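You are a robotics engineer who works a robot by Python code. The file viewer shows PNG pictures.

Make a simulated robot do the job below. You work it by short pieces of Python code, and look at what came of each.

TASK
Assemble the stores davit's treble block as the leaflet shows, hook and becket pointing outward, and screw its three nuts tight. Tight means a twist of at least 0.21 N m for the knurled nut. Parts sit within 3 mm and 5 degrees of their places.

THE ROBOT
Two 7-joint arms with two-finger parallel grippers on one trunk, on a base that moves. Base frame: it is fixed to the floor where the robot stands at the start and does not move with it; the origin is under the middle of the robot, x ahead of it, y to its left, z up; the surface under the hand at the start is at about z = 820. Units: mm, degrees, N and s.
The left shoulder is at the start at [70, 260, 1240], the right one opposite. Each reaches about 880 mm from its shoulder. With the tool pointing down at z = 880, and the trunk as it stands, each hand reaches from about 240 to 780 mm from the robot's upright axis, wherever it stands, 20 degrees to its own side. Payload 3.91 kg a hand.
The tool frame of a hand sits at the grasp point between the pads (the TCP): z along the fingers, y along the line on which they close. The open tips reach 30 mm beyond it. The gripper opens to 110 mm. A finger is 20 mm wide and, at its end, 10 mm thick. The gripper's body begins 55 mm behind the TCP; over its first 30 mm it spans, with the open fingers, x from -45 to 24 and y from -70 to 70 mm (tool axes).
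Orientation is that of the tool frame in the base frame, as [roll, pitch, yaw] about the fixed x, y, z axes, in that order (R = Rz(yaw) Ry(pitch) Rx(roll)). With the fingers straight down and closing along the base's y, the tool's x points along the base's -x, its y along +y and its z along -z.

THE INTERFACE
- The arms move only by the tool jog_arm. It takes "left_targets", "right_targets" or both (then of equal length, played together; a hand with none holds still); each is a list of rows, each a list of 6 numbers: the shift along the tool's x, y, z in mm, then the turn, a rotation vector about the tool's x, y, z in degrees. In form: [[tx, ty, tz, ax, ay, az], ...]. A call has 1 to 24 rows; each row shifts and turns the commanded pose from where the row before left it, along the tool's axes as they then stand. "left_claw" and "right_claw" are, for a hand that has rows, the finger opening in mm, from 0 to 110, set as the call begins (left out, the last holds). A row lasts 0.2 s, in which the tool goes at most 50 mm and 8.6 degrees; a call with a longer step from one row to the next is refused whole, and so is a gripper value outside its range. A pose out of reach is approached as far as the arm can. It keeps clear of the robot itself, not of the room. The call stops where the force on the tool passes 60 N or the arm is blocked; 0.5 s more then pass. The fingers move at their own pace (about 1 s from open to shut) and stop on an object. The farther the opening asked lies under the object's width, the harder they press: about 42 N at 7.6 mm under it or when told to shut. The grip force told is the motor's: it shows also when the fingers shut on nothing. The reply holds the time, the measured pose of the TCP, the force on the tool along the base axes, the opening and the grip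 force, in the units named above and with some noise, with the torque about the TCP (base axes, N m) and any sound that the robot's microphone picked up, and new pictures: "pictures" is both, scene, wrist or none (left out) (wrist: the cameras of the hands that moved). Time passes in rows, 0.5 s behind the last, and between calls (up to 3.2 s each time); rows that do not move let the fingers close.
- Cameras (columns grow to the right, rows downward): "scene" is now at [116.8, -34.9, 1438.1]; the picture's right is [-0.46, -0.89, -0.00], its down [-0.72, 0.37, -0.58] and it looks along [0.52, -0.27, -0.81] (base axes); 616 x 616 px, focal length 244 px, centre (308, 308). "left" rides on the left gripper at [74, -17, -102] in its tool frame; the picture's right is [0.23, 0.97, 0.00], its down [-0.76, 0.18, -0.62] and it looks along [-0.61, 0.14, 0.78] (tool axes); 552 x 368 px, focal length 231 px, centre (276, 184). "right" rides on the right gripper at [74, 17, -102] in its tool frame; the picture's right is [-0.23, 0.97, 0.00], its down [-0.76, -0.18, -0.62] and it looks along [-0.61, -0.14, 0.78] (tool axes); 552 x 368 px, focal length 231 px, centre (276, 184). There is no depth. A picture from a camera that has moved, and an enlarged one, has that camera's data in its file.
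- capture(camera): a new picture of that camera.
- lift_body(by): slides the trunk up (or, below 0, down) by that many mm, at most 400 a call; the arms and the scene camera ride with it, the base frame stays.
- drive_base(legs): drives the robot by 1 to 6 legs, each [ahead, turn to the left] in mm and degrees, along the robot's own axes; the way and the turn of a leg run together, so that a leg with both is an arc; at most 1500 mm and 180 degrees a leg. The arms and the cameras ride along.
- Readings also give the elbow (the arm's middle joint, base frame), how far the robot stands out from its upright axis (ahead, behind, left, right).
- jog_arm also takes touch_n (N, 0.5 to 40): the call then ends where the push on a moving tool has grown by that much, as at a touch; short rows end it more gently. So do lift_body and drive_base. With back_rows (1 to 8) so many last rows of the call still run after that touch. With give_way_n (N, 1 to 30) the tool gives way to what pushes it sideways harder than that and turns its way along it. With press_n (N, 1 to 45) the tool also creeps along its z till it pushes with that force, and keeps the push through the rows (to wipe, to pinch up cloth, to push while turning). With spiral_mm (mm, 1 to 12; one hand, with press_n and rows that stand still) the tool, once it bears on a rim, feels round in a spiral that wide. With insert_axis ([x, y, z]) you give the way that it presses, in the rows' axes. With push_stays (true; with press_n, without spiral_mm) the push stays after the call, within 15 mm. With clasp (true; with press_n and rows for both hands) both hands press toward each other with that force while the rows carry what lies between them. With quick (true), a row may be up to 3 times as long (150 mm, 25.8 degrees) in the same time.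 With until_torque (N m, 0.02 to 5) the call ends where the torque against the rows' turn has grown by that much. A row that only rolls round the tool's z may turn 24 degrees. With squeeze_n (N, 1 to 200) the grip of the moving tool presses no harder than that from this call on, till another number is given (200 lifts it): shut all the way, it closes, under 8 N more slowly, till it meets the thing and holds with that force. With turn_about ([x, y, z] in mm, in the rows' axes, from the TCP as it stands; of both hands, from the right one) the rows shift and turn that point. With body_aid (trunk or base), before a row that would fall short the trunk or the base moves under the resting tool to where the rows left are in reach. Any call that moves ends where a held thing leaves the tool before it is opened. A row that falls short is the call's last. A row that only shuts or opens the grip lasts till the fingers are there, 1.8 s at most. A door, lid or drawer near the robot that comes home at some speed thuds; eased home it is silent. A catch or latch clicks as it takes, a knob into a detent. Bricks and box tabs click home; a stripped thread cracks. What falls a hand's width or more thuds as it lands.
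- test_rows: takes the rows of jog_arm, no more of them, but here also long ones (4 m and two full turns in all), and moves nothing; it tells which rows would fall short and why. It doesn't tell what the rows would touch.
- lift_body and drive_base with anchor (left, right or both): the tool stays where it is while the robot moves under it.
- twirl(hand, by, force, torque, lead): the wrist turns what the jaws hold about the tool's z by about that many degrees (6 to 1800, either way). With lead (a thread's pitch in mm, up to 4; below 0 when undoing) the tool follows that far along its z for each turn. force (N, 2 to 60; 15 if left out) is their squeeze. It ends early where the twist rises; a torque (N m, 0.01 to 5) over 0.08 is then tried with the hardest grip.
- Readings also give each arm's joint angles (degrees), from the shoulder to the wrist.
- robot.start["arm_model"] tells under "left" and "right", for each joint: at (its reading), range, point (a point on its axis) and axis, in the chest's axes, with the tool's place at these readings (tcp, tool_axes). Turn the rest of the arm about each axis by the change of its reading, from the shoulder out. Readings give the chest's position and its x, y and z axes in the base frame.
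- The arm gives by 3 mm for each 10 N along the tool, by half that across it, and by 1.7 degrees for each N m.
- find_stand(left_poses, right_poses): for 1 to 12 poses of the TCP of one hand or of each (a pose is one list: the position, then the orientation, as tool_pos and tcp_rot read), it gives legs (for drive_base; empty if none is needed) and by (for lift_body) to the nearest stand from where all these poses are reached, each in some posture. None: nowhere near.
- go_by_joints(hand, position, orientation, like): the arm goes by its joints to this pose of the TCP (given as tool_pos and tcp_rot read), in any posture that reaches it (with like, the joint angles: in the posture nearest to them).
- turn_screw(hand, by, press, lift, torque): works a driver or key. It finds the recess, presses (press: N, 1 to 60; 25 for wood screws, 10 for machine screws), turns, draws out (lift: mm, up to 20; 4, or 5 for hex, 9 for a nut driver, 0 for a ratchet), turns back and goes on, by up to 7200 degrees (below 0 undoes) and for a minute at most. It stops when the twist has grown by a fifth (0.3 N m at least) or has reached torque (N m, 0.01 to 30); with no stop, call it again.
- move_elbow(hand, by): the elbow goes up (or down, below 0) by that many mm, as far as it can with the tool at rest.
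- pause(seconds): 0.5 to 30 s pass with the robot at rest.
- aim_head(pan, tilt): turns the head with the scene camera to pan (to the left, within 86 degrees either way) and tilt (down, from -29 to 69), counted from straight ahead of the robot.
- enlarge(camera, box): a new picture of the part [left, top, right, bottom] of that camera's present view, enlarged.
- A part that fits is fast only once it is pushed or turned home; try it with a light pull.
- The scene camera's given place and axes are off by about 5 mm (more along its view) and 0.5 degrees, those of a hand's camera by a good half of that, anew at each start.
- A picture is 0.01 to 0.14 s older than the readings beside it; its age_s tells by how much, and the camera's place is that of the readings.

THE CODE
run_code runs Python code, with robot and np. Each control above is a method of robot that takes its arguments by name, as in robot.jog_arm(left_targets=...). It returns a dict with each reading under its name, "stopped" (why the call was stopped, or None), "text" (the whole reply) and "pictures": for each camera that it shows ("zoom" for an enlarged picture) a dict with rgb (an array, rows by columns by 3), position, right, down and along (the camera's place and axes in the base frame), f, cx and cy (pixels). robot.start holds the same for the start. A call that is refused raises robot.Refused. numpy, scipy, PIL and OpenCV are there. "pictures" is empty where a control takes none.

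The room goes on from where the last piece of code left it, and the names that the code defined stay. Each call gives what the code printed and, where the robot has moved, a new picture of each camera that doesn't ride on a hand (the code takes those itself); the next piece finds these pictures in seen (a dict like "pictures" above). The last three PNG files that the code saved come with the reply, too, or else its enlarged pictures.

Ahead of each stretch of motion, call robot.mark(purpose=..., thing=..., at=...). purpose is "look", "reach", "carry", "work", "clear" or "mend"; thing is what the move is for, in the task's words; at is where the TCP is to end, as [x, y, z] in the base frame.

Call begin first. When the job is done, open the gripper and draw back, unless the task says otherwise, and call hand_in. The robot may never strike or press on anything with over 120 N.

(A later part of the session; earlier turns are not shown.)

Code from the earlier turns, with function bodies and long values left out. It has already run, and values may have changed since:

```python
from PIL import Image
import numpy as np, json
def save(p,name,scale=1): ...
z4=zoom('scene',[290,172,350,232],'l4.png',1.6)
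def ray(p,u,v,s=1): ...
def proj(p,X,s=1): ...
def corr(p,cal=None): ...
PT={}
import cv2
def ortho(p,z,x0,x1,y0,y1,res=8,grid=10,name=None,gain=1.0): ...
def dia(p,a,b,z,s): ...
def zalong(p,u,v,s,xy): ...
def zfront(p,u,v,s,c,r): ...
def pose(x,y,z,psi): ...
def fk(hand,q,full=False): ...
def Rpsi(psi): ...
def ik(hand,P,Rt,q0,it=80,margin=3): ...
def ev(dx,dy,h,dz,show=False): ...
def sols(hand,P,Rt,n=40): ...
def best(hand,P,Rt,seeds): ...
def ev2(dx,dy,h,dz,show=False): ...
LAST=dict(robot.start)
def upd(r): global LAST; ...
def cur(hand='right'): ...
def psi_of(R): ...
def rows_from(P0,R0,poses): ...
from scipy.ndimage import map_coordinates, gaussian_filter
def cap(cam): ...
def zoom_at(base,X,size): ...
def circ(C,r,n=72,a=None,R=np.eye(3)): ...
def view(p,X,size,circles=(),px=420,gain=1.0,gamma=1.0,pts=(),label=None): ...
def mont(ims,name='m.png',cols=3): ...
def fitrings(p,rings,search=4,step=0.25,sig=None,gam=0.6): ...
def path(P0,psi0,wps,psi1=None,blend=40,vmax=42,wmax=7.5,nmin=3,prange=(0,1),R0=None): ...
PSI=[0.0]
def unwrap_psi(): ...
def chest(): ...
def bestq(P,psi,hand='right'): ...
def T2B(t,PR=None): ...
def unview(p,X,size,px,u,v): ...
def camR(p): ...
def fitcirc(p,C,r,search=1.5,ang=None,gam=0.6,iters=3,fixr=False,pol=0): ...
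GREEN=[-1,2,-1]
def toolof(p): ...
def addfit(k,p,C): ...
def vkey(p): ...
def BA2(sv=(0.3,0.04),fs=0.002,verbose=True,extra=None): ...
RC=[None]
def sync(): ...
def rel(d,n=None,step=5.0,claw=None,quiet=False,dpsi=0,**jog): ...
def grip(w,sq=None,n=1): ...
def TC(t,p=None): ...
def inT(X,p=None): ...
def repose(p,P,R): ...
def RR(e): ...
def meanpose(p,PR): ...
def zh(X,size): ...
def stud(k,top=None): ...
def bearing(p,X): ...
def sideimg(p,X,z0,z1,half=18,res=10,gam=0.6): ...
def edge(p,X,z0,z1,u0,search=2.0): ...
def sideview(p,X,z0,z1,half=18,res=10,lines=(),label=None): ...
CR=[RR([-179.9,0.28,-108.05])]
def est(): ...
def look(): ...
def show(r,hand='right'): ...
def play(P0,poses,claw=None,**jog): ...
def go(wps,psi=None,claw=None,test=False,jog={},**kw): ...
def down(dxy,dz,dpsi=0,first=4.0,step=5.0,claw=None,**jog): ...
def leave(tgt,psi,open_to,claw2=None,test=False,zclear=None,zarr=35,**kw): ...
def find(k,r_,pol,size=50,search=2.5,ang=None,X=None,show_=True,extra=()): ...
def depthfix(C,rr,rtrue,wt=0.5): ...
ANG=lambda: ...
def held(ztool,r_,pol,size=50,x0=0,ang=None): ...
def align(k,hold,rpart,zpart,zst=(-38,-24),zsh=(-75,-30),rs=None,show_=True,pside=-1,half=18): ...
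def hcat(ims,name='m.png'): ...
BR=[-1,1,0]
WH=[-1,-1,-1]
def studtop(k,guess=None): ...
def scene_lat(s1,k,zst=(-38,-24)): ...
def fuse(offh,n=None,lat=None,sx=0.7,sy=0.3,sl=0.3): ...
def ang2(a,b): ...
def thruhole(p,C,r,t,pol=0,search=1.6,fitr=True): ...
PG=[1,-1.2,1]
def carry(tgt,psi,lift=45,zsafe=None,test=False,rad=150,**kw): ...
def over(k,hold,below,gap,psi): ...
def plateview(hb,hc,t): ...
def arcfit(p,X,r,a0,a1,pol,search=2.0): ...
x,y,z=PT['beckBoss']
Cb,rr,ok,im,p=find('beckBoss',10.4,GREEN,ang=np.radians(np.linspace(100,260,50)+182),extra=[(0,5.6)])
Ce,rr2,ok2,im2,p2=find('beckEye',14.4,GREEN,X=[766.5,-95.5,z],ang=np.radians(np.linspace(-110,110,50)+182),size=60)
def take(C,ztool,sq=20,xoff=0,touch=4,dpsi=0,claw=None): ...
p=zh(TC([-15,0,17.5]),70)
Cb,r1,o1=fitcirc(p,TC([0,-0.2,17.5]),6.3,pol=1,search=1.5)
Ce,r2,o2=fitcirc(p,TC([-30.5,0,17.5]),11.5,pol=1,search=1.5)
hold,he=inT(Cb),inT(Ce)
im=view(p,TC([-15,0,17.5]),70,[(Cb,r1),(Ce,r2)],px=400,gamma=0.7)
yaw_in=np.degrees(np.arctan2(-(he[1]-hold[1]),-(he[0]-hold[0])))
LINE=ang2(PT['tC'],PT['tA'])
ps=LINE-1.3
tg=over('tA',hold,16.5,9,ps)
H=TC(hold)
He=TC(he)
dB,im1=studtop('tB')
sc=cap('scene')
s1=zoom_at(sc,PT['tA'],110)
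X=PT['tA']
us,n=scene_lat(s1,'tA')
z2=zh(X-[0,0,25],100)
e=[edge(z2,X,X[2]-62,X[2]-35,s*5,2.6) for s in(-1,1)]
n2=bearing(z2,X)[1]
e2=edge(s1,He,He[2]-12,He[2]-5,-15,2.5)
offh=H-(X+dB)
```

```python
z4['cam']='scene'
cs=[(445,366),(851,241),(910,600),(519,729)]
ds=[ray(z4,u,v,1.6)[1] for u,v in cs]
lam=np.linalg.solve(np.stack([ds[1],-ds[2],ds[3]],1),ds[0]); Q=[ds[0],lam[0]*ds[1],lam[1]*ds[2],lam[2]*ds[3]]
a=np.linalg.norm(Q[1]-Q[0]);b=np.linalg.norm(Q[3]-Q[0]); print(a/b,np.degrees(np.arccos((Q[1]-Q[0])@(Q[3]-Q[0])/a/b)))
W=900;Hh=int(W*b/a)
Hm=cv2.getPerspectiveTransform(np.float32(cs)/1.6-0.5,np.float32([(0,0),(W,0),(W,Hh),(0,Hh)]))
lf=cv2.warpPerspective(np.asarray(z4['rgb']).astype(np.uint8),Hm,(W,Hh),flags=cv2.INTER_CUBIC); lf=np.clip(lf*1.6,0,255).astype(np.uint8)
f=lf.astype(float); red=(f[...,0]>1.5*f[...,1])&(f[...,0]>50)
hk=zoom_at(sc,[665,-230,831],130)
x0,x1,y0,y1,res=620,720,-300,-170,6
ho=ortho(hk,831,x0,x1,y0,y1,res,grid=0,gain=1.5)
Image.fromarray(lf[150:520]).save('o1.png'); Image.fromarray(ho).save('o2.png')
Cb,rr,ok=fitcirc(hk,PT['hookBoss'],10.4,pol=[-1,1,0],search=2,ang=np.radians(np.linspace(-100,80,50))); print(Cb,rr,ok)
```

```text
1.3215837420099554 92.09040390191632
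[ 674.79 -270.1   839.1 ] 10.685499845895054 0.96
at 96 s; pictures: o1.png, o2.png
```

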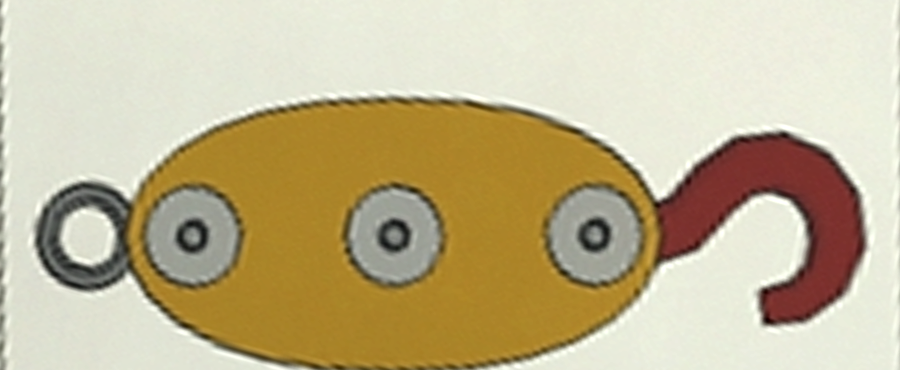

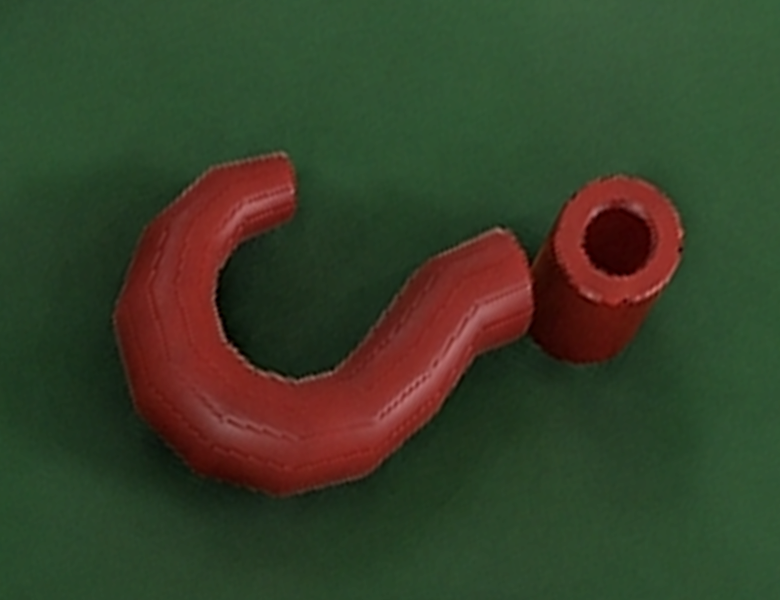

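```python
PT['hookBoss']=Cb.copy()
r=down([-0.95,1.3],77.3,touch_n=6); look(); zb=TC(hold)[2]; print('becket top z',zb)
if zb<868:
    x,y,z=PT['hookBoss']
    robot.mark(purpose='reach',thing='hook',at=[x,y,z+17])
    r=leave([x,y,z+47],96,34)
    look(); Cb,rr,ok,im,p=find('hookBoss',10.4,[-1,1,0],ang=np.radians(np.linspace(60,300,60)+96),extra=[(0,5.6)])
    hk=zh(Cb+[-4,42,-8],110); ho=ortho(hk,831,Cb[0]-45,Cb[0]+35,Cb[1]-15,Cb[1]+95,6,grid=0,gain=1.5)
    sc=cap('scene'); X=PT['tB']-[0,0,50]; sb=zoom_at(sc,X,220)
    hcat([im,ho])
```

```text
t 99.6 | P [ 513.5 -486.9  883.9] [179.9, -0.1, -109.3] | F [-0.1, -0.4, -0.8] M [0.02, 0.03, 0.0] | w 20.3 gf 27.8 | q [77, 72, -110, 109, -61, -13, 53] STOP: stopped in row 16 (right hand): the force on the tool changed by as much as was asked; the commanded pose now 
becket top z 866.6829207002297
t 102.9 | P [ 675.7 -269.7  887.1] [-180.0, 0.2, -84.0] | F [0.5, -0.8, -0.1] M [0.0, -0.02, -0.01] | w 34.2 gf 0.2 | q [82, 32, -109, 89, -65, -6, 50] 
hookBoss off [-0.45 -0.34  0.  ] r 10.53 ok 0.73 tool [ 0.98  0.79 47.34]
at 103 s; pictures: scene, m.png
```

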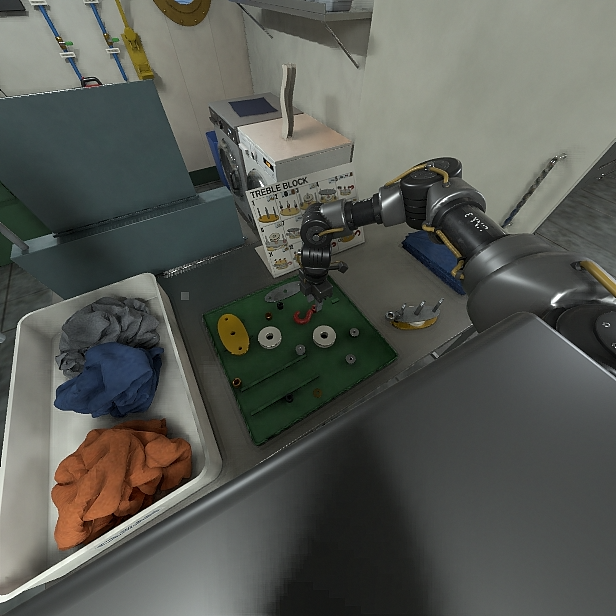

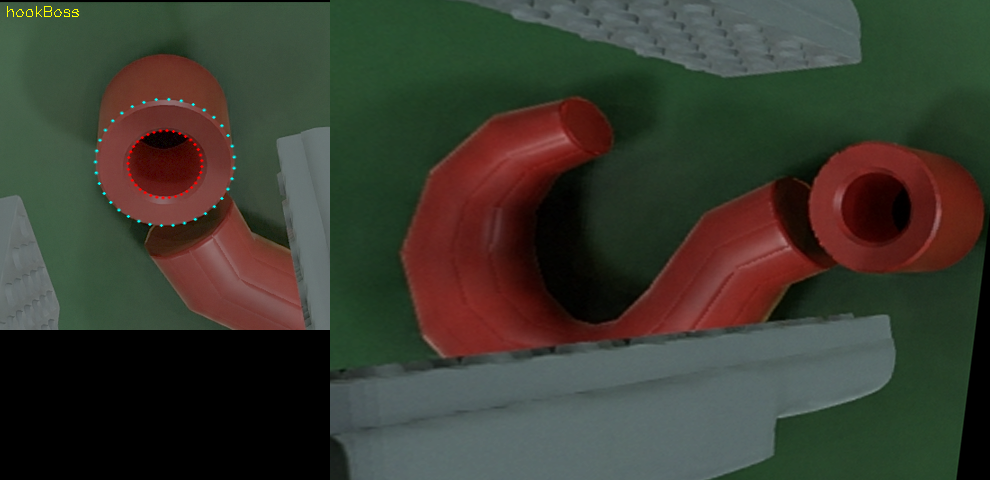

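```python
tipT=inT([Cb[0]+13.8,Cb[1]+52.5,831])-inT(Cb); print('tip rel',tipT)
r=take(depthfix(Cb,rr,10.5),17.0,sq=42,dpsi=1.0)
look(); p=zh(TC([-20,-5,20]),90)
Cb,r1,o1=fitcirc(p,TC([0,-0.2,17.0]),6.3,pol=0,search=1.2); hold=inT(Cb); print(hold,r1,o1)
Cb2,r2,o2=fitcirc(p,TC([0,-0.2,17.0]),10.4,pol=0,search=1.2,ang=ANG()); print(inT(Cb2),r2,o2)
tip=TC(hold+[-50.4,-20.1,8]); im=view(p,TC([-15,0,17.5]),80,[(Cb,r1),(Cb2,r2,(0,255,0))],pts=[tip],px=400,gamma=0.7)
hcat([im])
ps=LINE+180
carry(over('tC',hold,16.5,9,ps),ps,rad=230,test=True)
```

```text
tip rel [-50.77 -19.18   8.15]
take [ -0.71  -1.12 -30.17]
t 104.8 | P [ 675.2 -271.2  856. ] [179.9, 0.0, -83.0] | F [0.3, -0.3, 0.4] M [-0.01, 0.01, 0.03] | w 34.2 gf 0.2 | q [79, 31, -110, 85, -63, -7, 47] 
t 105.6 | P [ 675.4 -270.8  855.8] [179.9, 0.0, -83.0] | F [0.9, -0.3, 0.4] M [0.0, 0.01, -0.03] | w 20.3 gf 41.8 | q [79, 31, -110, 85, -63, -7, 47] 
[-0.35 -0.14 17.  ] 5.541538909854569 0.8111111111111111
[-0.59 -0.18 17.  ] 10.470922333464665 0.9666666666666667
25 every row is in reach
at 106 s; pictures: scene, m.png
```

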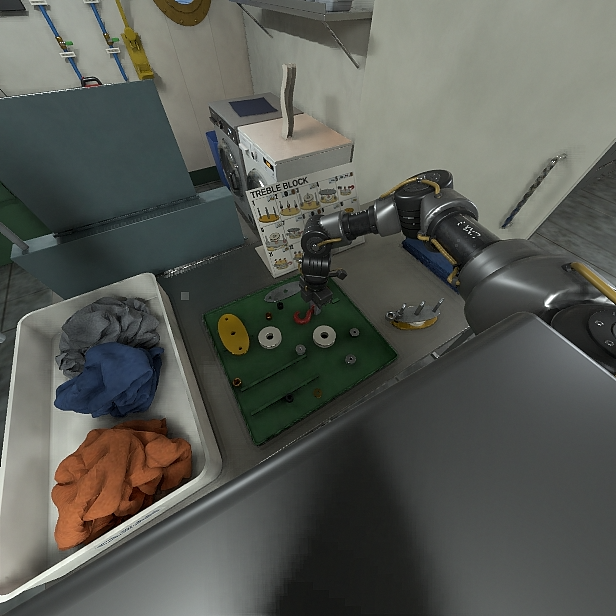

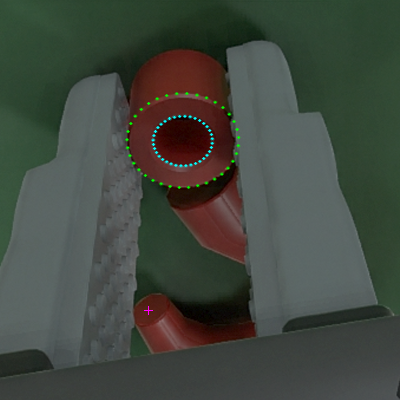

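```python
hold=np.array([-0.6,-0.18,17.0]); ps=LINE+180-0.8
robot.mark(purpose='carry',thing='hook',at=[477.5,-602,882])
r=carry(over('tC',hold,16.5,9,ps),ps,rad=230,wmax=8.3,vmax=45)
look(); p=zh(TC([-20,-5,20]),90)
Cb2,r2,o2=fitcirc(p,TC(hold),10.4,pol=0,search=1.2,ang=ANG()); print(inT(Cb2),r2,o2)
tip=TC(hold+[-50.4,-20.1,8]); im=view(p,TC([-15,0,17.5]),80,[(Cb2,r2,(0,255,0))],pts=[tip],px=400,gamma=0.7)
dB,im1=studtop('tB')
off,im2=align('tC',hold,10.5,(-13,-7),zsh=(-60,-30)); print('by B',(TC(hold)-PT['tC']-dB)[:2])
hcat([im,im1,im2])
```

```text
t 110.7 | P [ 478.6 -601.3  957.9] [-180.0, 0.2, 70.9] | F [0.0, 0.3, -2.3] M [0.09, -0.04, -0.02] | w 20.3 gf 41.8 | q [102, 88, -119, 104, -73, -3, -146] 
[-0.59 -0.13 17.  ] 10.500174447016395 0.95
  top tB [-1.96 -0.64] [-2.02 -0.58] r 2.98 ok 0.78
  part by hand -0.14 by edge -2.02 (0.31)
   scene stud 0.13 width 9.90 part -2.02
   right stud 1.00 width 9.75 part -0.02
  offset [1.88 1.09] by poses [0.1  0.13] z of part top over stud 26.1
by B [2.12 0.71]
at 111 s; pictures: scene, m.png
```

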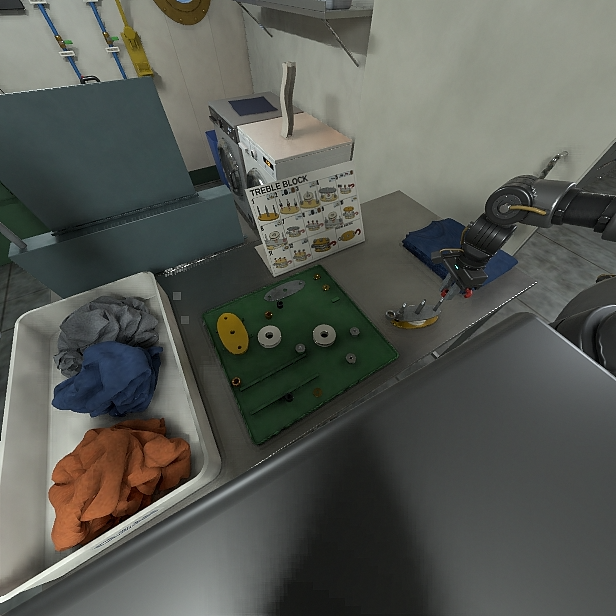

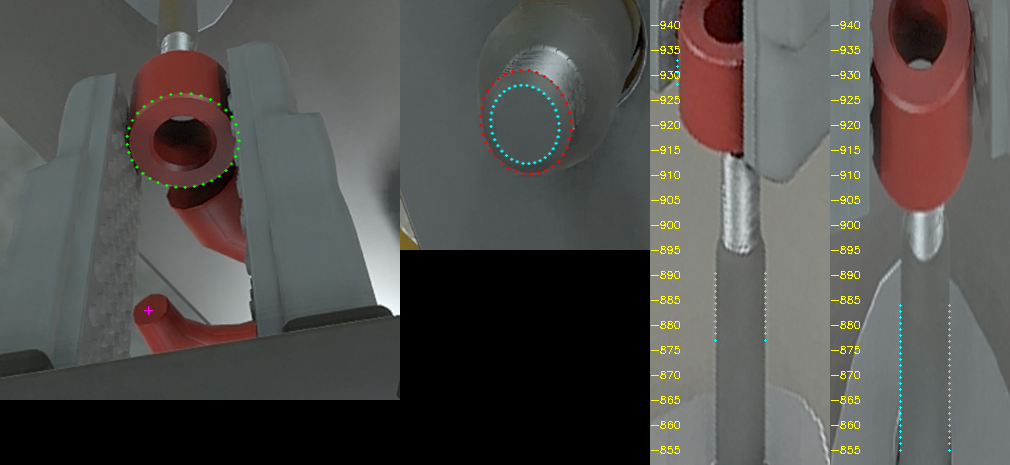

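```python
def blockview(px=560,cs=(),size=270):
    sc=cap('scene'); X=PT['tB']+[-6,-18,-50]; sb=zoom_at(sc,X,size)
    return view(sb,X,size*0.92,cs,px=px,gamma=0.75),sb
r=down([-2.0,-0.9],76.2,touch_n=6); look(); zb=TC(hold)[2]; print('hook top z',zb)
if zb<868:
    x,y,z=PT['bush2']
    robot.mark(purpose='reach',thing='second bush',at=[x,y,z+21])
    r=leave([x,y,z+45],252,34)
    look(); C,rr,ok,im,p=find('bush2',11.0,BR,search=3.2,extra=[(0,7.5)])
    im2,sb=blockview(500)
    hcat([im,im2])
```

```text
t 114.7 | P [ 476.5 -603.1  883.3] [-179.9, 0.2, 70.9] | F [-0.3, 0.8, -2.0] M [0.08, -0.02, -0.02] | w 20.3 gf 42.3 | q [90, 83, -125, 98, -56, -4, -147] STOP: stopped in row 16 (right hand): the force on the tool changed by as much as was asked; the commanded pose now 
hook top z 865.9016604567832
t 119.1 | P [ 715.9 -120.   883.3] [-180.0, 0.0, 71.9] | F [0.2, 0.2, -0.4] M [0.0, -0.04, 0.02] | w 34.1 gf 0.2 | q [83, 9, -111, 72, -66, 0, -98] 
bush2 off [-0.16 -1.23  0.  ] r 10.99 ok 0.96 tool [-1.87  2.77 43.83]
at 119 s; pictures: scene, m.png
```

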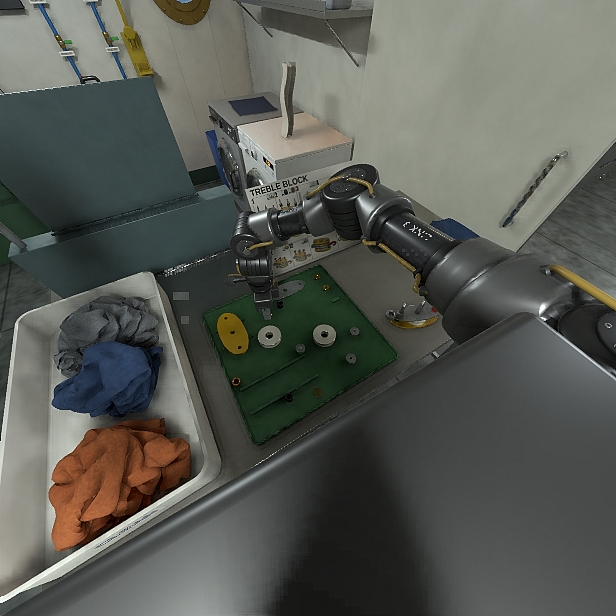

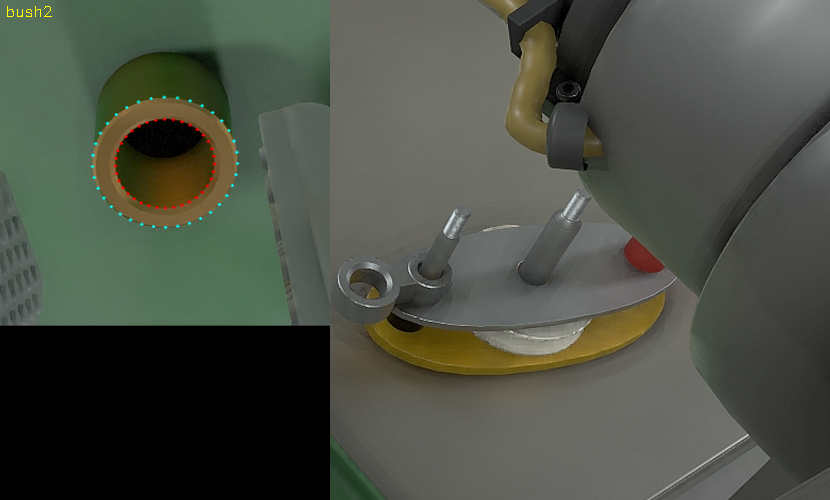

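```python
r=take(depthfix(C,rr,11.0),20.5,sq=20)
hold,rr,im=held(20.5,11.0,BR)
if 18<LAST['right_gripper_width']<22.5:
    robot.mark(purpose='carry',thing='second bush',at=[496,-545,886])
    r=carry(over('tB',hold,16.5,9,252),252)
    off,im2=align('tB',hold,11.0,(-14,-8),zst=(-42,-28),zsh=(-55,-35)); dA,im1=studtop('tA'); print('by A',(TC(hold)-PT['tB']-dA)[:2])
    im3,sb=blockview(520)
    hcat([im2,im1,im3])
```

```text
take [  2.03  -2.62 -23.42]
t 120.5 | P [ 718.5 -124.9  860.9] [-180.0, -0.1, 71.8] | F [0.0, 0.1, 0.3] M [0.0, 0.0, 0.02] | w 34.1 gf 0.2 | q [81, 9, -113, 68, -64, 0, -100] 
t 122.3 | P [ 718.2 -124.3  860.9] [-180.0, -0.1, 71.8] | F [-0.6, 0.3, -0.1] M [0.0, -0.01, 0.02] | w 20.8 gf 19.6 | q [81, 9, -113, 68, -64, 0, -100] 
held [-0.09 -0.11 20.5 ] r 10.97 ok 0.92
t 125.7 | P [ 497.7 -546.4  960.7] [-180.0, -0.1, 71.8] | F [-0.5, -0.1, -0.7] M [0.01, 0.03, -0.04] | w 20.7 gf 19.9 | q [95, 83, -113, 111, -73, -5, -134] 
  part by hand 0.09 by edge -1.03 (0.66)
   scene stud 0.40 width 13.85 part -1.03
   right stud 0.93 width 13.70 part -1.28
  offset [ 2.   -0.97] by poses [ 0.57 -1.51] z of part top over stud 24.6
  top tA [-1.56 -0.96] [-1.59 -0.93] r 2.96 ok 0.82
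by A [ 2.17 -0.58]
at 126 s; pictures: scene, m.png
```

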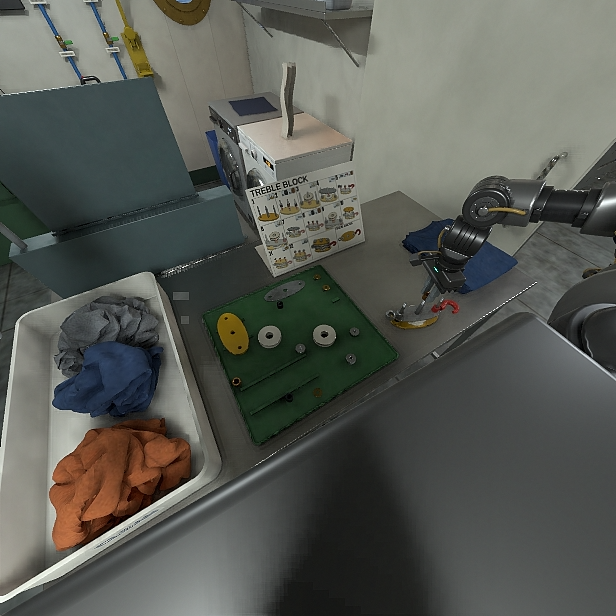

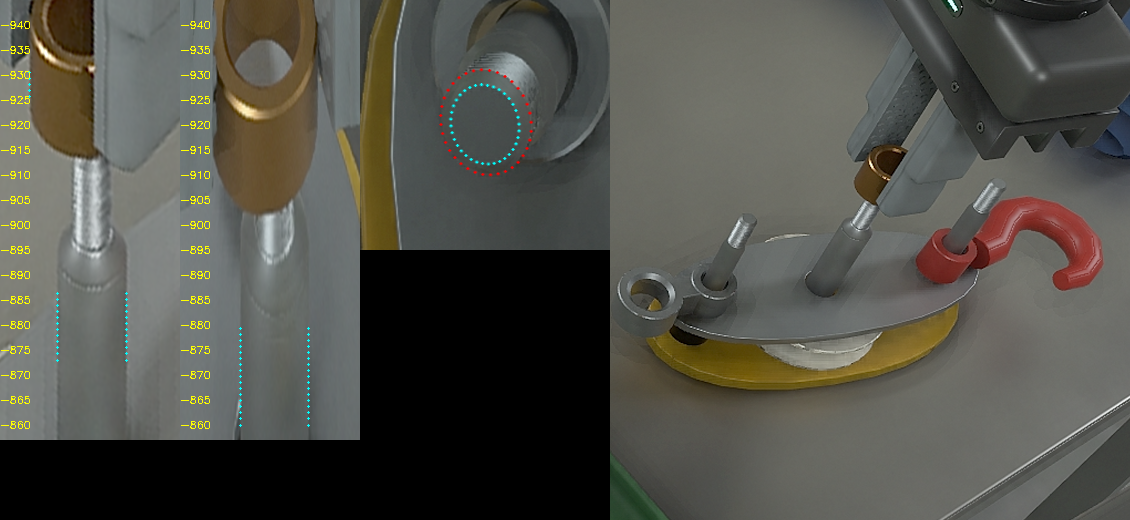

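```python
BIAS=np.array([-1.5,0.5,0])
def over(k,hold,below,gap,psi):
    t=PT[k]+BIAS; t[:2]-=(Rpsi(psi)@np.array(hold))[:2]; t[2]+=hold[2]+below+gap; return t
r=down([-2.05,0.8],74.5,touch_n=6); look(); zb=TC(hold)[2]; print('bush top z',zb)
if zb<868:
    x,y,z=PT['sheaveB']
    robot.mark(purpose='reach',thing='second sheave',at=[x,y,z+14])
    r=leave([x,y,z+45],252,84)
    look(); C,rr,ok,im,p=find('sheaveB',34.6,WH,size=100,search=3,ang=np.radians(np.linspace(-80,80,60)+252),extra=[(0,11.5)])
    im2,sb=blockview(500)
    hcat([im,im2])
```

```text
t 129.7 | P [ 494.4 -544.4  888.2] [-180.0, -0.1, 71.8] | F [-0.6, -0.4, 0.0] M [0.0, 0.02, -0.01] | w 20.5 gf 18.8 | q [86, 78, -119, 105, -57, -9, -137] STOP: stopped in row 16 (right hand): the force on the tool changed by as much as was asked; the commanded pose now 
bush top z 867.4445810945471
t 133.6 | P [ 570.3 -246.8  883.5] [-179.9, -0.1, 72.1] | F [0.0, 0.2, 0.5] M [0.01, 0.02, -0.01] | w 83.6 gf 0.0 | q [80, 35, -112, 113, -67, -17, -86] 
sheaveB off [ 0.68 -0.68  0.  ] r 34.72 ok 0.97 tool [-0.41  0.03 44.11]
at 134 s; pictures: scene, m.png
```

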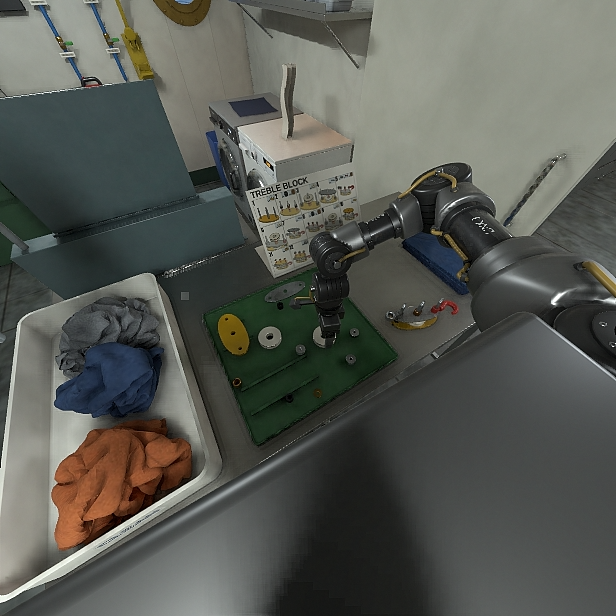

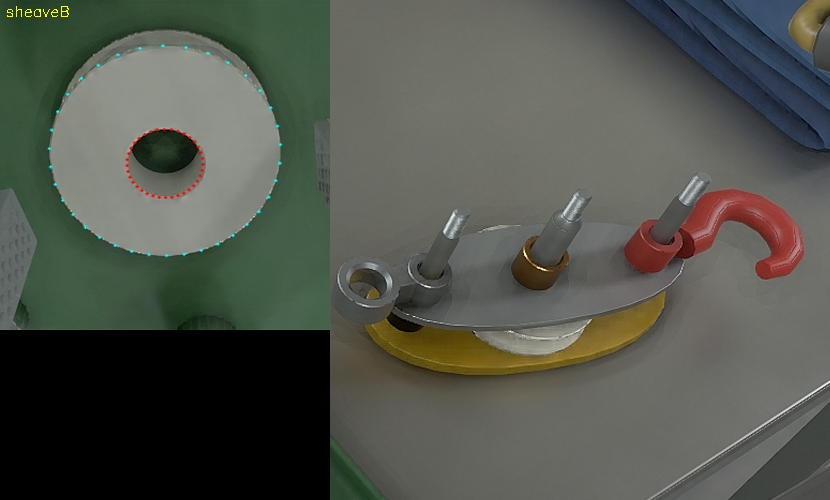

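```python
def sheave_take_carry(C,name,zplace):
    d=C-TC([0,0,14]); print(d)
    r=down(d[:2],-d[2]+0.3,touch_n=3,first=5)
    look(); print('tips z',TC([0,0,30])[2])
    r=grip(0,sq=25)
    if not 66<LAST['right_gripper_width']<71: return None
    look(); p=zh(TC([0,0,15]),100); a=np.radians(np.linspace(-60,60,50)+PSI[0])
    C1,r1,ok1=fitcirc(p,TC([0,-0.1,15]),34.6,pol=WH,search=2,ang=a); C1=depthfix(C1,r1,34.7,0.8); hold=inT(C1); print('hold',hold,r1,ok1)
    robot.mark(purpose='carry',thing=name,at=[496,-545,zplace])
    r=carry(over('tB',hold,16,9,PSI[0]),PSI[0],rad=175)
    look(); sc=cap('scene'); X=PT['tB']; s1=zoom_at(sc,X,120); H=TC(hold)
    dA,im1=studtop('tA'); offh=H-(X+dA)
    Cs,rs_,ok=fitcirc(s1,H,11.5,pol=1,search=2); print(Cs-H,rs_,ok)
    n=bearing(s1,X)[1]
    off=fuse(offh,n,(Cs-X)[:2]@n-0.4)
    hcat([im1,view(s1,X+[0,0,5],120,[(Cs,rs_)]+stud('tA')[:2],px=400)]); print('top over stud',H[2]-X[2])
    return hold,off
hold,off=sheave_take_carry(C,'second sheave',880)
```

```text
[ -0.1   -0.33 -30.12]
t 135.3 | P [ 570.5 -246.9  854.1] [180.0, -0.2, 72.1] | F [-0.7, -0.7, 0.8] M [0.02, 0.04, 0.02] | w 83.6 gf 0.0 | q [77, 35, -112, 109, -64, -19, -90] 
tips z 823.7258363114579
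t 136.5 | P [ 570.3 -247.2  854.1] [-180.0, 0.0, 72.1] | F [0.4, -0.7, 4.7] M [0.0, 0.06, -0.03] | w 68.3 gf 24.0 | q [77, 35, -112, 109, -64, -19, -90] 
hold [-1.18  0.03 15.06] 34.678669873993414 0.98
t 139.1 | P [ 495.2 -543.3  955.6] [-180.0, -0.1, 72.1] | F [-0.3, 0.2, 0.0] M [0.04, 0.01, 0.0] | w 68.3 gf 23.6 | q [92, 83, -110, 111, -72, -6, -134] 
  top tA [-2.32 -0.16] [-2.39 -0.14] r 2.98 ok 0.87
[1.36 0.65 0.  ] 11.44943468801379 0.9111111111111111
  lateral by hand -1.92 by scene -1.59
  hand [1.32 1.75] fused [1.17 1.48]
top over stud 24.784808573552368
at 139 s; pictures: scene, m.png
```

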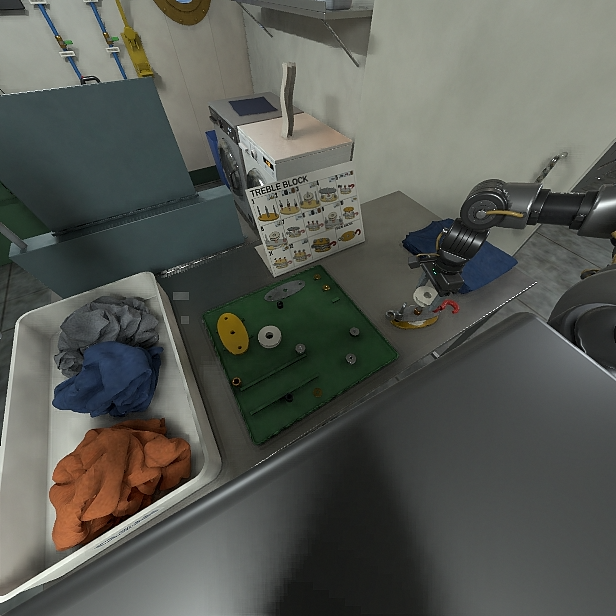

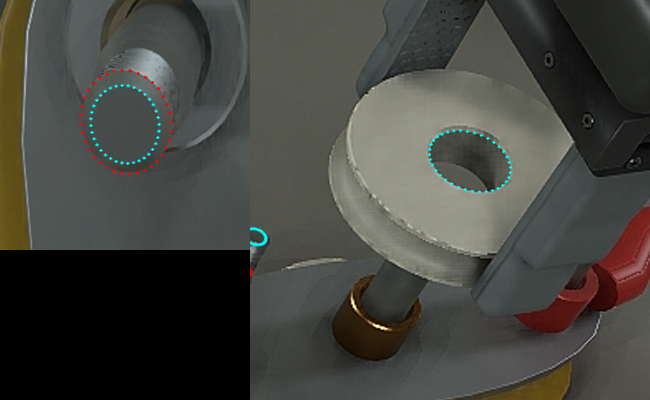

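```python
r=down(-off,75.0,touch_n=6); look(); zb=TC(hold)[2]; print('sheave top z',zb)
if zb<868:
    x,y,z=PT['p2b']; ps=ang2(PT['p2c'],PT['p2a'])+180; print(PT['p2b'],ps)
    robot.mark(purpose='reach',thing='second grey plate',at=[x-3,y,853])
    leave([x-3,y,z+50],ps,80,test=True)
    r=leave([x-3,y,z+50],ps,80)
    look(); p=zh(PT['p2b'],50); p2=zh(PT['p2a'],50)
    Cb,r1,o1=thruhole(p,PT['p2b']-[0,0,0.8],7.5,3.6,PG,search=3); Cb,r1,o1=thruhole(p,Cb,7.5,3.6,PG)
    Cc,r2,o2=thruhole(p2,PT['p2a']-[0,0,0.8],5.5,3.6,PG,search=3); Cc,r2,o2=thruhole(p2,Cc,5.5,3.6,PG)
    print(Cb,inT(Cb),r1,o1,Cc,inT(Cc),r2,o2,np.linalg.norm(Cb-Cc),ang2(Cb,Cc))
    pz=zh(Cb+[25,0,0],110); ortho(pz,Cb[2],Cb[0]-40,Cb[0]+60,Cb[1]-50,Cb[1]+50,7,name='o1.png',gain=1.6)
    save(RC[0],'R.png',1.6)
```

```text
t 142.6 | P [ 495.4 -544.5  881.4] [-179.9, 0.0, 72.1] | F [-1.4, 0.0, -1.3] M [-0.01, 0.04, 0.0] | w 68.3 gf 23.6 | q [81, 79, -114, 104, -58, -9, -138] 
sheave top z 865.9087929946056
[ 793.21 -215.23  828.54] 272.33683158452374
16 every row is in reach
t 146.7 | P [ 789.8 -214.4  877.4] [-179.9, -0.2, 92.4] | F [0.2, -0.2, -0.3] M [-0.01, -0.02, -0.03] | w 80.5 gf 0.1 | q [81, 11, -114, 48, -64, 10, -141] 
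[ 794.46 -217.29  827.74] [-3.04  5.16 49.5 ] 7.573231648941122 0.8888888888888888 [ 791.51 -158.27  827.74] [56.05  4.73 49.69] 5.978457302761042 0.9222222222222223 59.09288833108164 92.8559563320381
at 147 s; pictures: scene, o1.png, R.png
```

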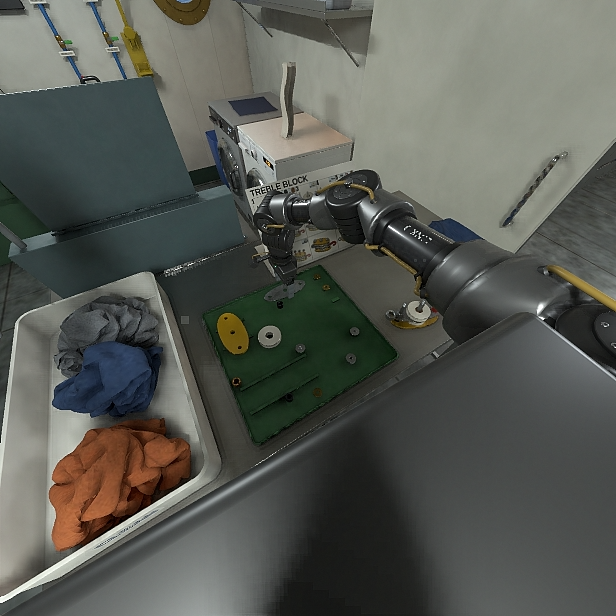

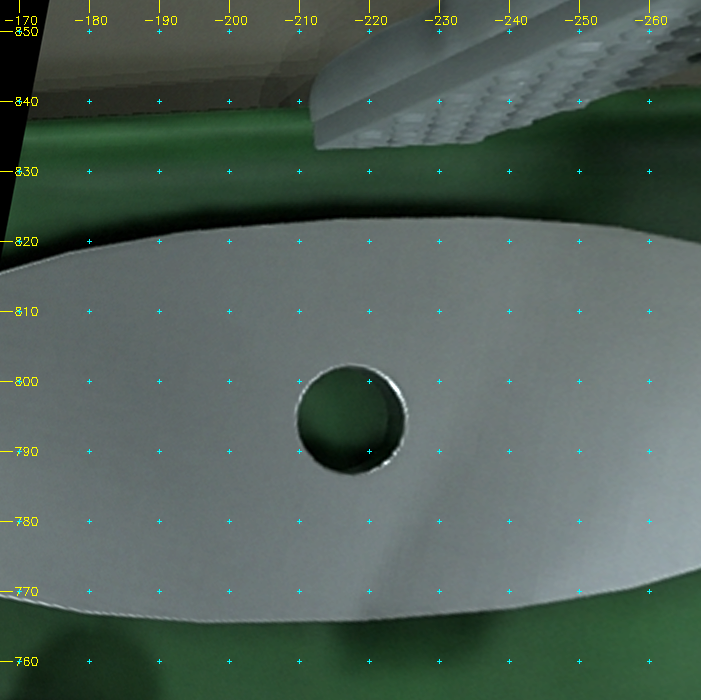

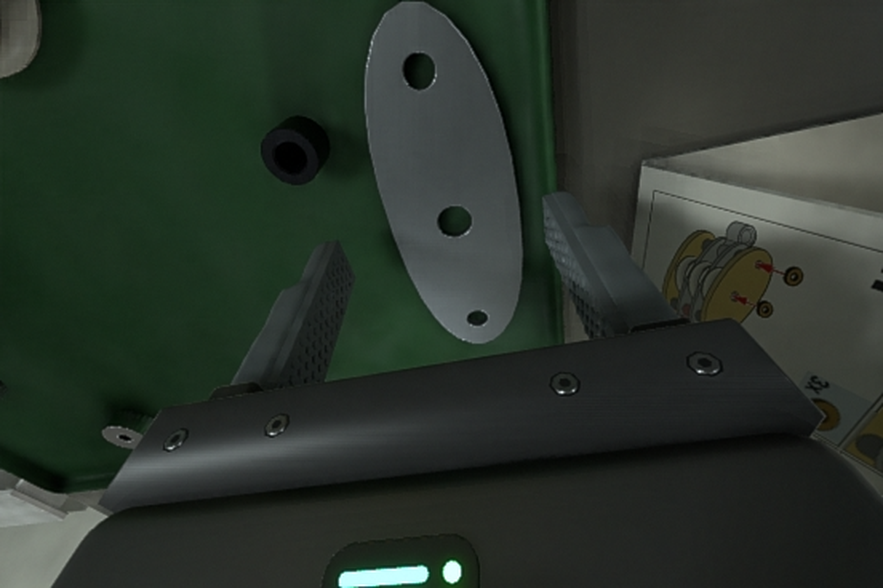

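```python
X=np.array([828,-195,828.]); pz=zh(X,50)
sc=cap('scene'); X2=np.array([826,-120,828.]); sz=zoom_at(sc,X2,60)
def rimpts(y,xs,z): return [[x+(-(y+217))*0.05,y,z] for x in xs]
w=LAST['right_gripper_width']
pts=rimpts(-180,[834.5],822.7)+rimpts(-180,[834.5,838.5],831)+[TC([10,w/2+t,30]) for t in(0,10)]
pts2=rimpts(-110,[834.5],822.7)+rimpts(-110,[834.5,838.5],831)
c=zoom_at(sc,[840,60,828],60); c2=zoom_at(sc,[385,40,828],60)
hcat([view(pz,X,60,pts=pts,px=520,gamma=0.55),view(sz,X2,70,pts=pts2,px=400,gamma=0.6),view(c2,[390,35,828],60,px=400,gamma=0.6)])
```

```text
at 147 s; pictures: m.png
```

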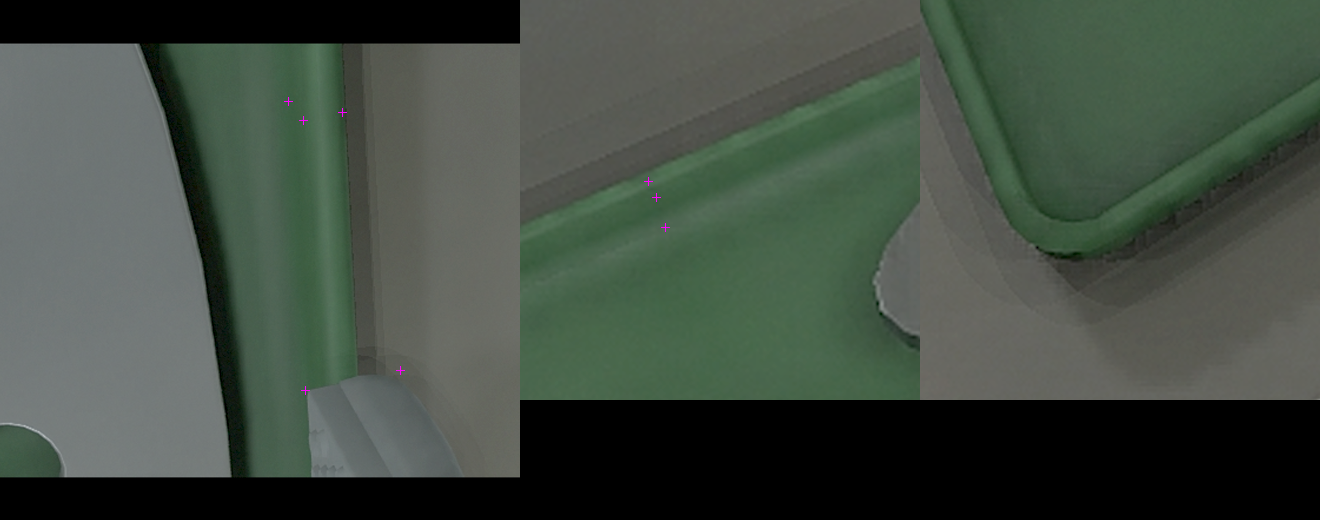

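```python
R=est()[1]; d=R@np.array([-4.2,2.0,0])
r=down(d[:2],14,dpsi=0.3,claw=66,first=7,step=7)
def padgap():
    look(); w=LAST['right_gripper_width']
    p=zh(TC([0,0,37]),50); p2=zh(TC([60,0,37]),50)
    return w,p,p2
w,p,p2=padgap()
zt=TC([0,0,37.5])[2]
Cb,r1,o1=fitcirc(p,TC([0,3,37.5]),7.8,pol=0,search=2); Cc,r2,o2=fitcirc(p2,TC([60,3,37.5]),5.9,pol=0,search=2)
print(inT(Cb),r1,o1,inT(Cc),r2,o2,np.linalg.norm(Cb-Cc))
X=TC([5,33,34]); pz=zh(X,50)
pts=[TC([x,w/2,37.5]) for x in(-10,0,10)]+[TC([10,w/2+10,33])]
hcat([view(pz,X,55,pts=pts,px=520,gamma=0.55),view(p,Cb,30,[(Cb,r1)],px=260,gamma=0.7),view(p2,Cc,30,[(Cc,r2)],px=260,gamma=0.7)])
```

```text
t 147.4 | P [ 791.6 -218.6  865.2] [179.8, 0.0, 92.7] | F [1.4, -0.9, 3.2] M [0.0, -0.24, -0.01] | w 66.3 gf 0.4 | q [80, 10, -115, 44, -63, 11, -143] 
[ 1.09  1.93 37.5 ] 7.657624916795043 1.0 [60.23  2.05 37.5 ] 5.694097043012788 0.9222222222222223 59.13192224383299
at 147 s; pictures: scene, m.png
```

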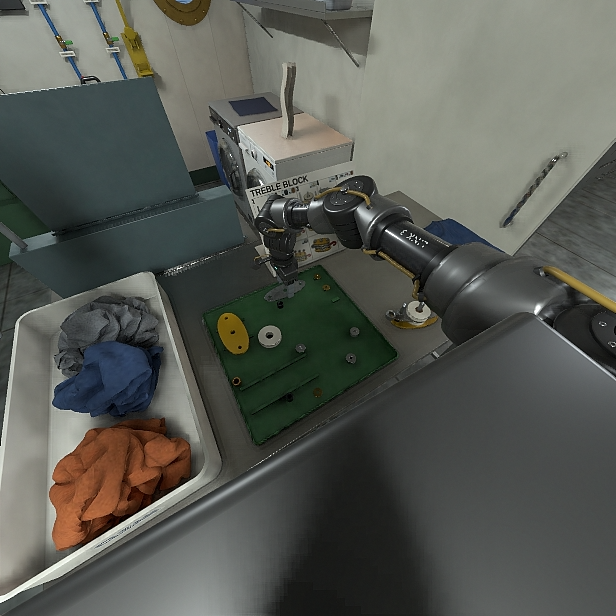

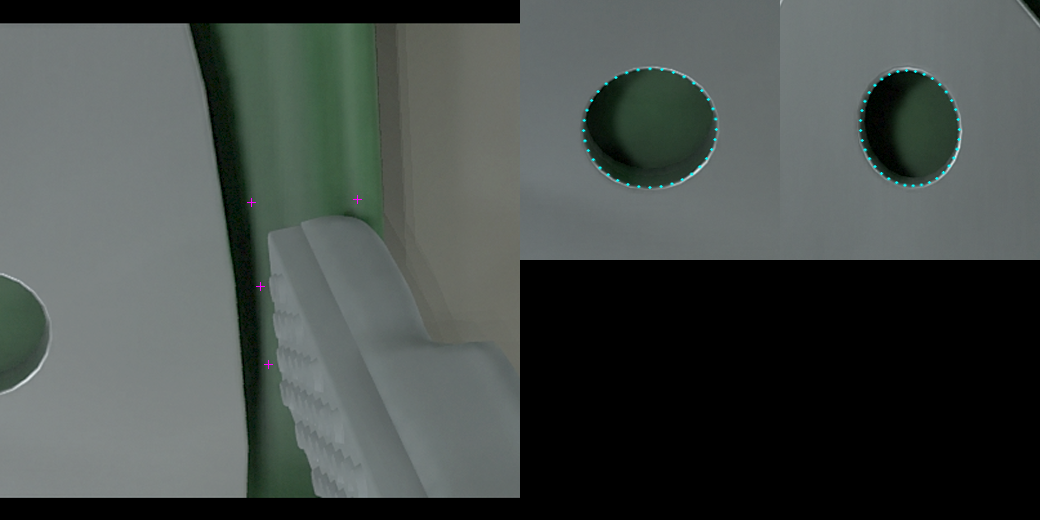

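```python
r=upd(robot.pause(seconds=0.6)); show(r)
w,p,p2=padgap(); print(est()[0],toolof(RC[0]['orig'])[0])
Cb,r1,o1=fitcirc(p,TC([1,2,37.5]),7.7,pol=0,search=1); Cc,r2,o2=fitcirc(p2,TC([60,2,37.5]),5.7,pol=0,search=1)
print(inT(Cb),r1,o1,inT(Cc),r2,o2,np.linalg.norm(Cb-Cc))
sc=cap('scene'); X=TC([0,20,20]); sz=zoom_at(sc,X,220)
hcat([view(sz,X,220,px=600,gamma=0.6,pts=[TC([x,s*w/2,30]) for x in(-10,10) for s in(-1,1)]),cv2.resize(np.clip(255*(np.asarray(RC[0]['rgb'])/255.)**0.6,0,255).astype(np.uint8),(828,552))])
```

```text
t 148.0 | P [ 791.5 -218.6  865.1] [179.7, -0.1, 92.7] | F [-0.3, -0.2, 4.9] M [0.01, -0.21, -0.02] | w 66.3 gf 0.5 | q [80, 10, -115, 45, -63, 11, -142] 
[ 791.44 -218.08  865.64] [ 791.38 -217.56  866.18]
[ 1.03  1.84 37.5 ] 7.66399660327005 1.0 [60.22  1.94 37.5 ] 5.701074017037356 0.9444444444444444 59.18835508987804
at 148 s; pictures: scene, m.png
```

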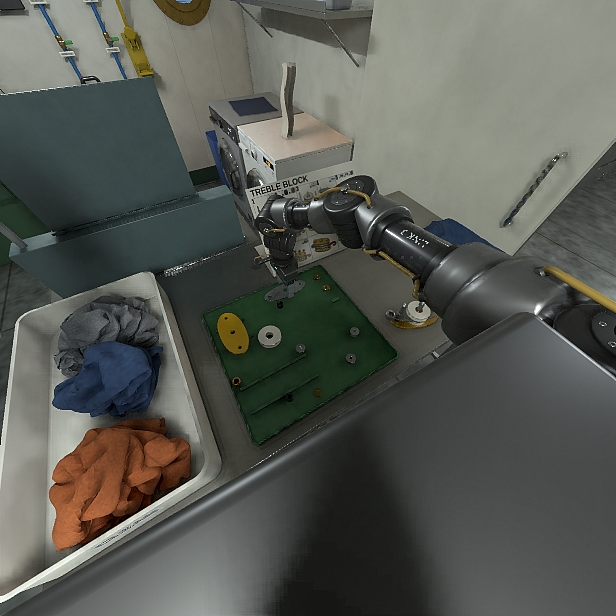

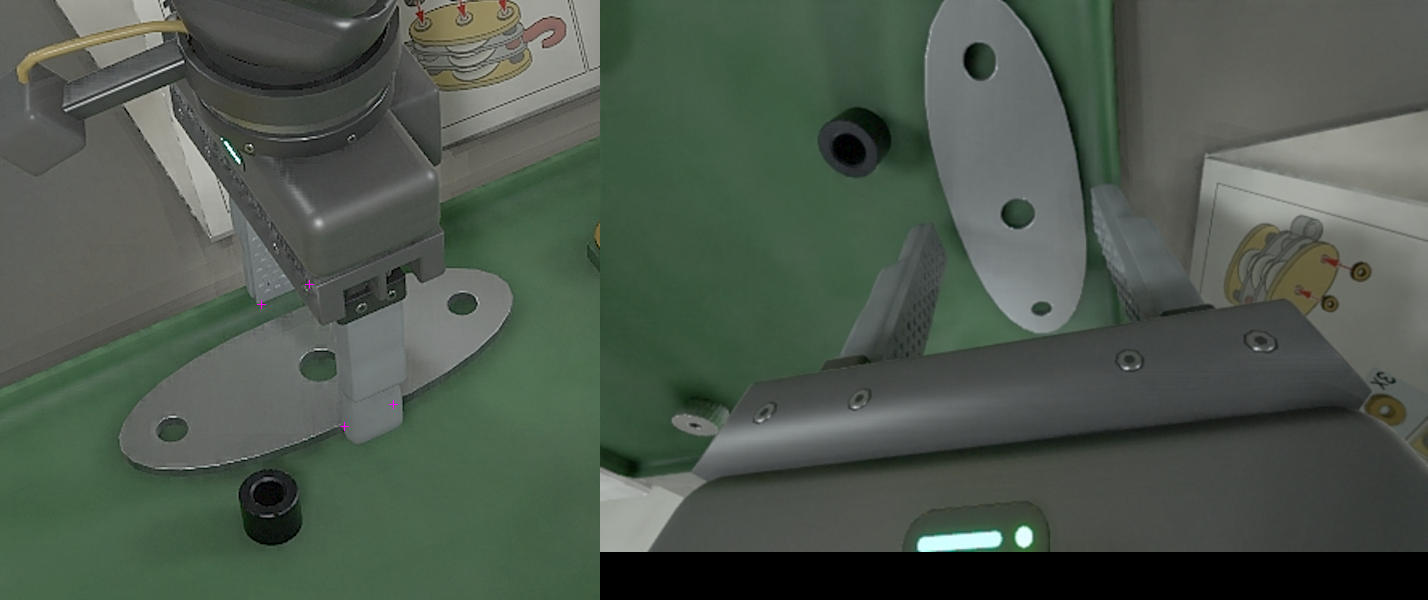

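```python
def tooledge(p,ztool,y0,x0=-8,x1=8,search=2.5,pol=0):
    """y (tool) of an edge that runs along the tool's x, at depth ztool"""
    q=corr(p); im=gaussian_filter((np.asarray(p['rgb']).astype(float)/255)**0.6,(0.7,0.7,0)); ys=np.arange(y0-search,y0+search,0.04); xs=np.linspace(x0,x1,25)
    P,R=toolof(p); G=np.array([[[x,y,ztool] for y in ys] for x in xs])@R.T+P; uv=proj(q,G)-0.5
    v=np.stack([map_coordinates(im[...,c],[uv[...,1],uv[...,0]],order=1) for c in range(3)],-1).mean(0); g=np.linalg.norm(np.gradient(v,axis=0),axis=1)
    return float(ys[g.argmax()])
pz=zh(TC([10,33,34]),60)
print('plate edge',tooledge(pz,39.5,31,-3,3),'rim outer',tooledge(pz,31.5,45.5,18,30))
robot.mark(purpose='mend',thing='second grey plate, finger on the tray rim',at=[789.5,-218,853])
R=est()[1]; d=R@np.array([0,-1.9,0]); d[2]=0
r=play(np.zeros(3),[(d*0.3+[0,0,2.6],CR[0]),(d+[0,0,2.6],CR[0])])
w,p,p2=padgap(); pz=zh(TC([10,33,34]),60)
print(w/2,'plate edge',tooledge(pz,40.5,32.5,-3,3),'rim outer',tooledge(pz,32.5,47,18,30))
hcat([view(pz,TC([5,33,34]),55,px=520,gamma=0.55,pts=[TC([x,w/2,40.5]) for x in(-10,0,10)]+[TC([x,w/2+10,31]) for x in(15,20,25)])])
```

```text
plate edge 30.579999999999956 rim outer 47.5999999999999
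t 148.8 | P [ 788.8 -218.4  866.2] [180.0, -0.1, 92.7] | F [0.2, 0.5, -0.3] M [0.01, -0.01, 0.02] | w 66.3 gf 0.1 | q [80, 10, -115, 46, -63, 11, -142] 
33.15 plate edge 34.6799999999999 rim outer 48.939999999999905
at 149 s; pictures: scene, m.png
```

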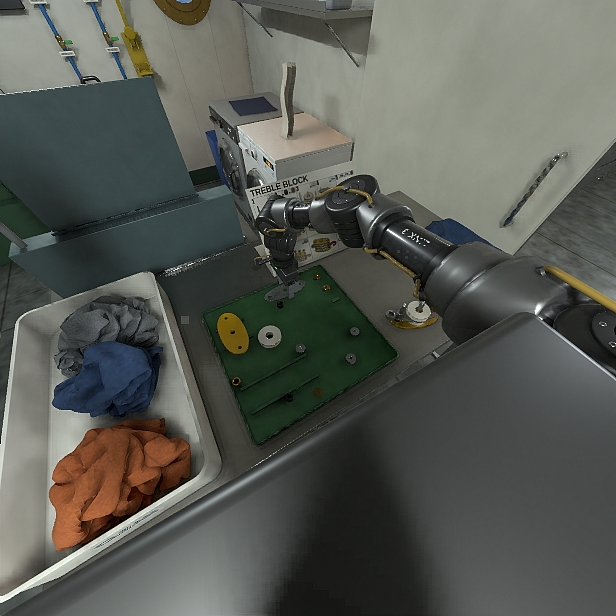

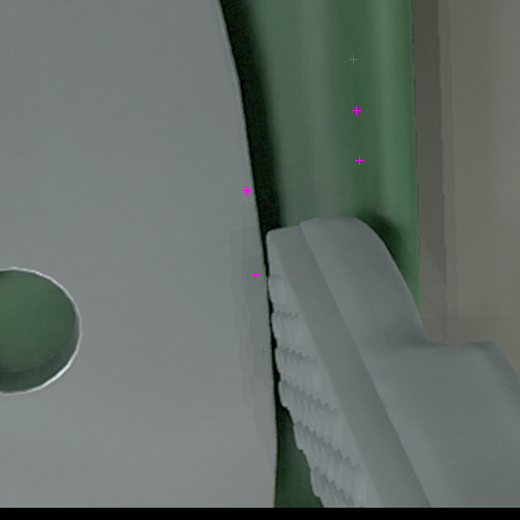

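```python
robot.mark(purpose='reach',thing='second grey plate',at=[790.5,-218,853])
R=est()[1]; d=R@np.array([0,1.75,0])
r=down(d[:2],15.5,first=0.5,step=2.5,touch_n=3)
look(); w=LAST['right_gripper_width']; print(est()[0])
p=zh(TC([0,0,27]),50); p2=zh(TC([60,0,27]),50); pz=zh(TC([10,33,28]),60)
zt=40.5-(866.5-est()[0][2])
Cb,r1,o1=fitcirc(p,TC([0,3.5,zt]),7.75,pol=0,search=2); Cc,r2,o2=fitcirc(p2,TC([60,3.5,zt]),5.8,pol=0,search=2)
print(inT(Cb),r1,o1,inT(Cc),r2,o2,np.linalg.norm(Cb-Cc))
hcat([view(pz,TC([5,33,28]),55,px=520,gamma=0.55)])
```

```text
t 150.0 | P [ 790.5 -218.3  863.7] [180.0, -0.1, 92.7] | F [0.0, 0.3, -0.4] M [-0.02, 0.02, -0.01] | w 66.3 gf 0.0 | q [80, 10, -115, 45, -63, 12, -142] STOP: stopped in row 3 (right hand): the force on the tool changed by as much as was asked; the commanded pose now l
[ 790.32 -218.28  863.73]
[-0.33  3.54 37.72] 7.759870322472246 0.9888888888888889 [59.65  3.69 37.72] 5.764574596184488 0.9333333333333333 59.98362601078102
at 150 s; pictures: scene, m.png
```

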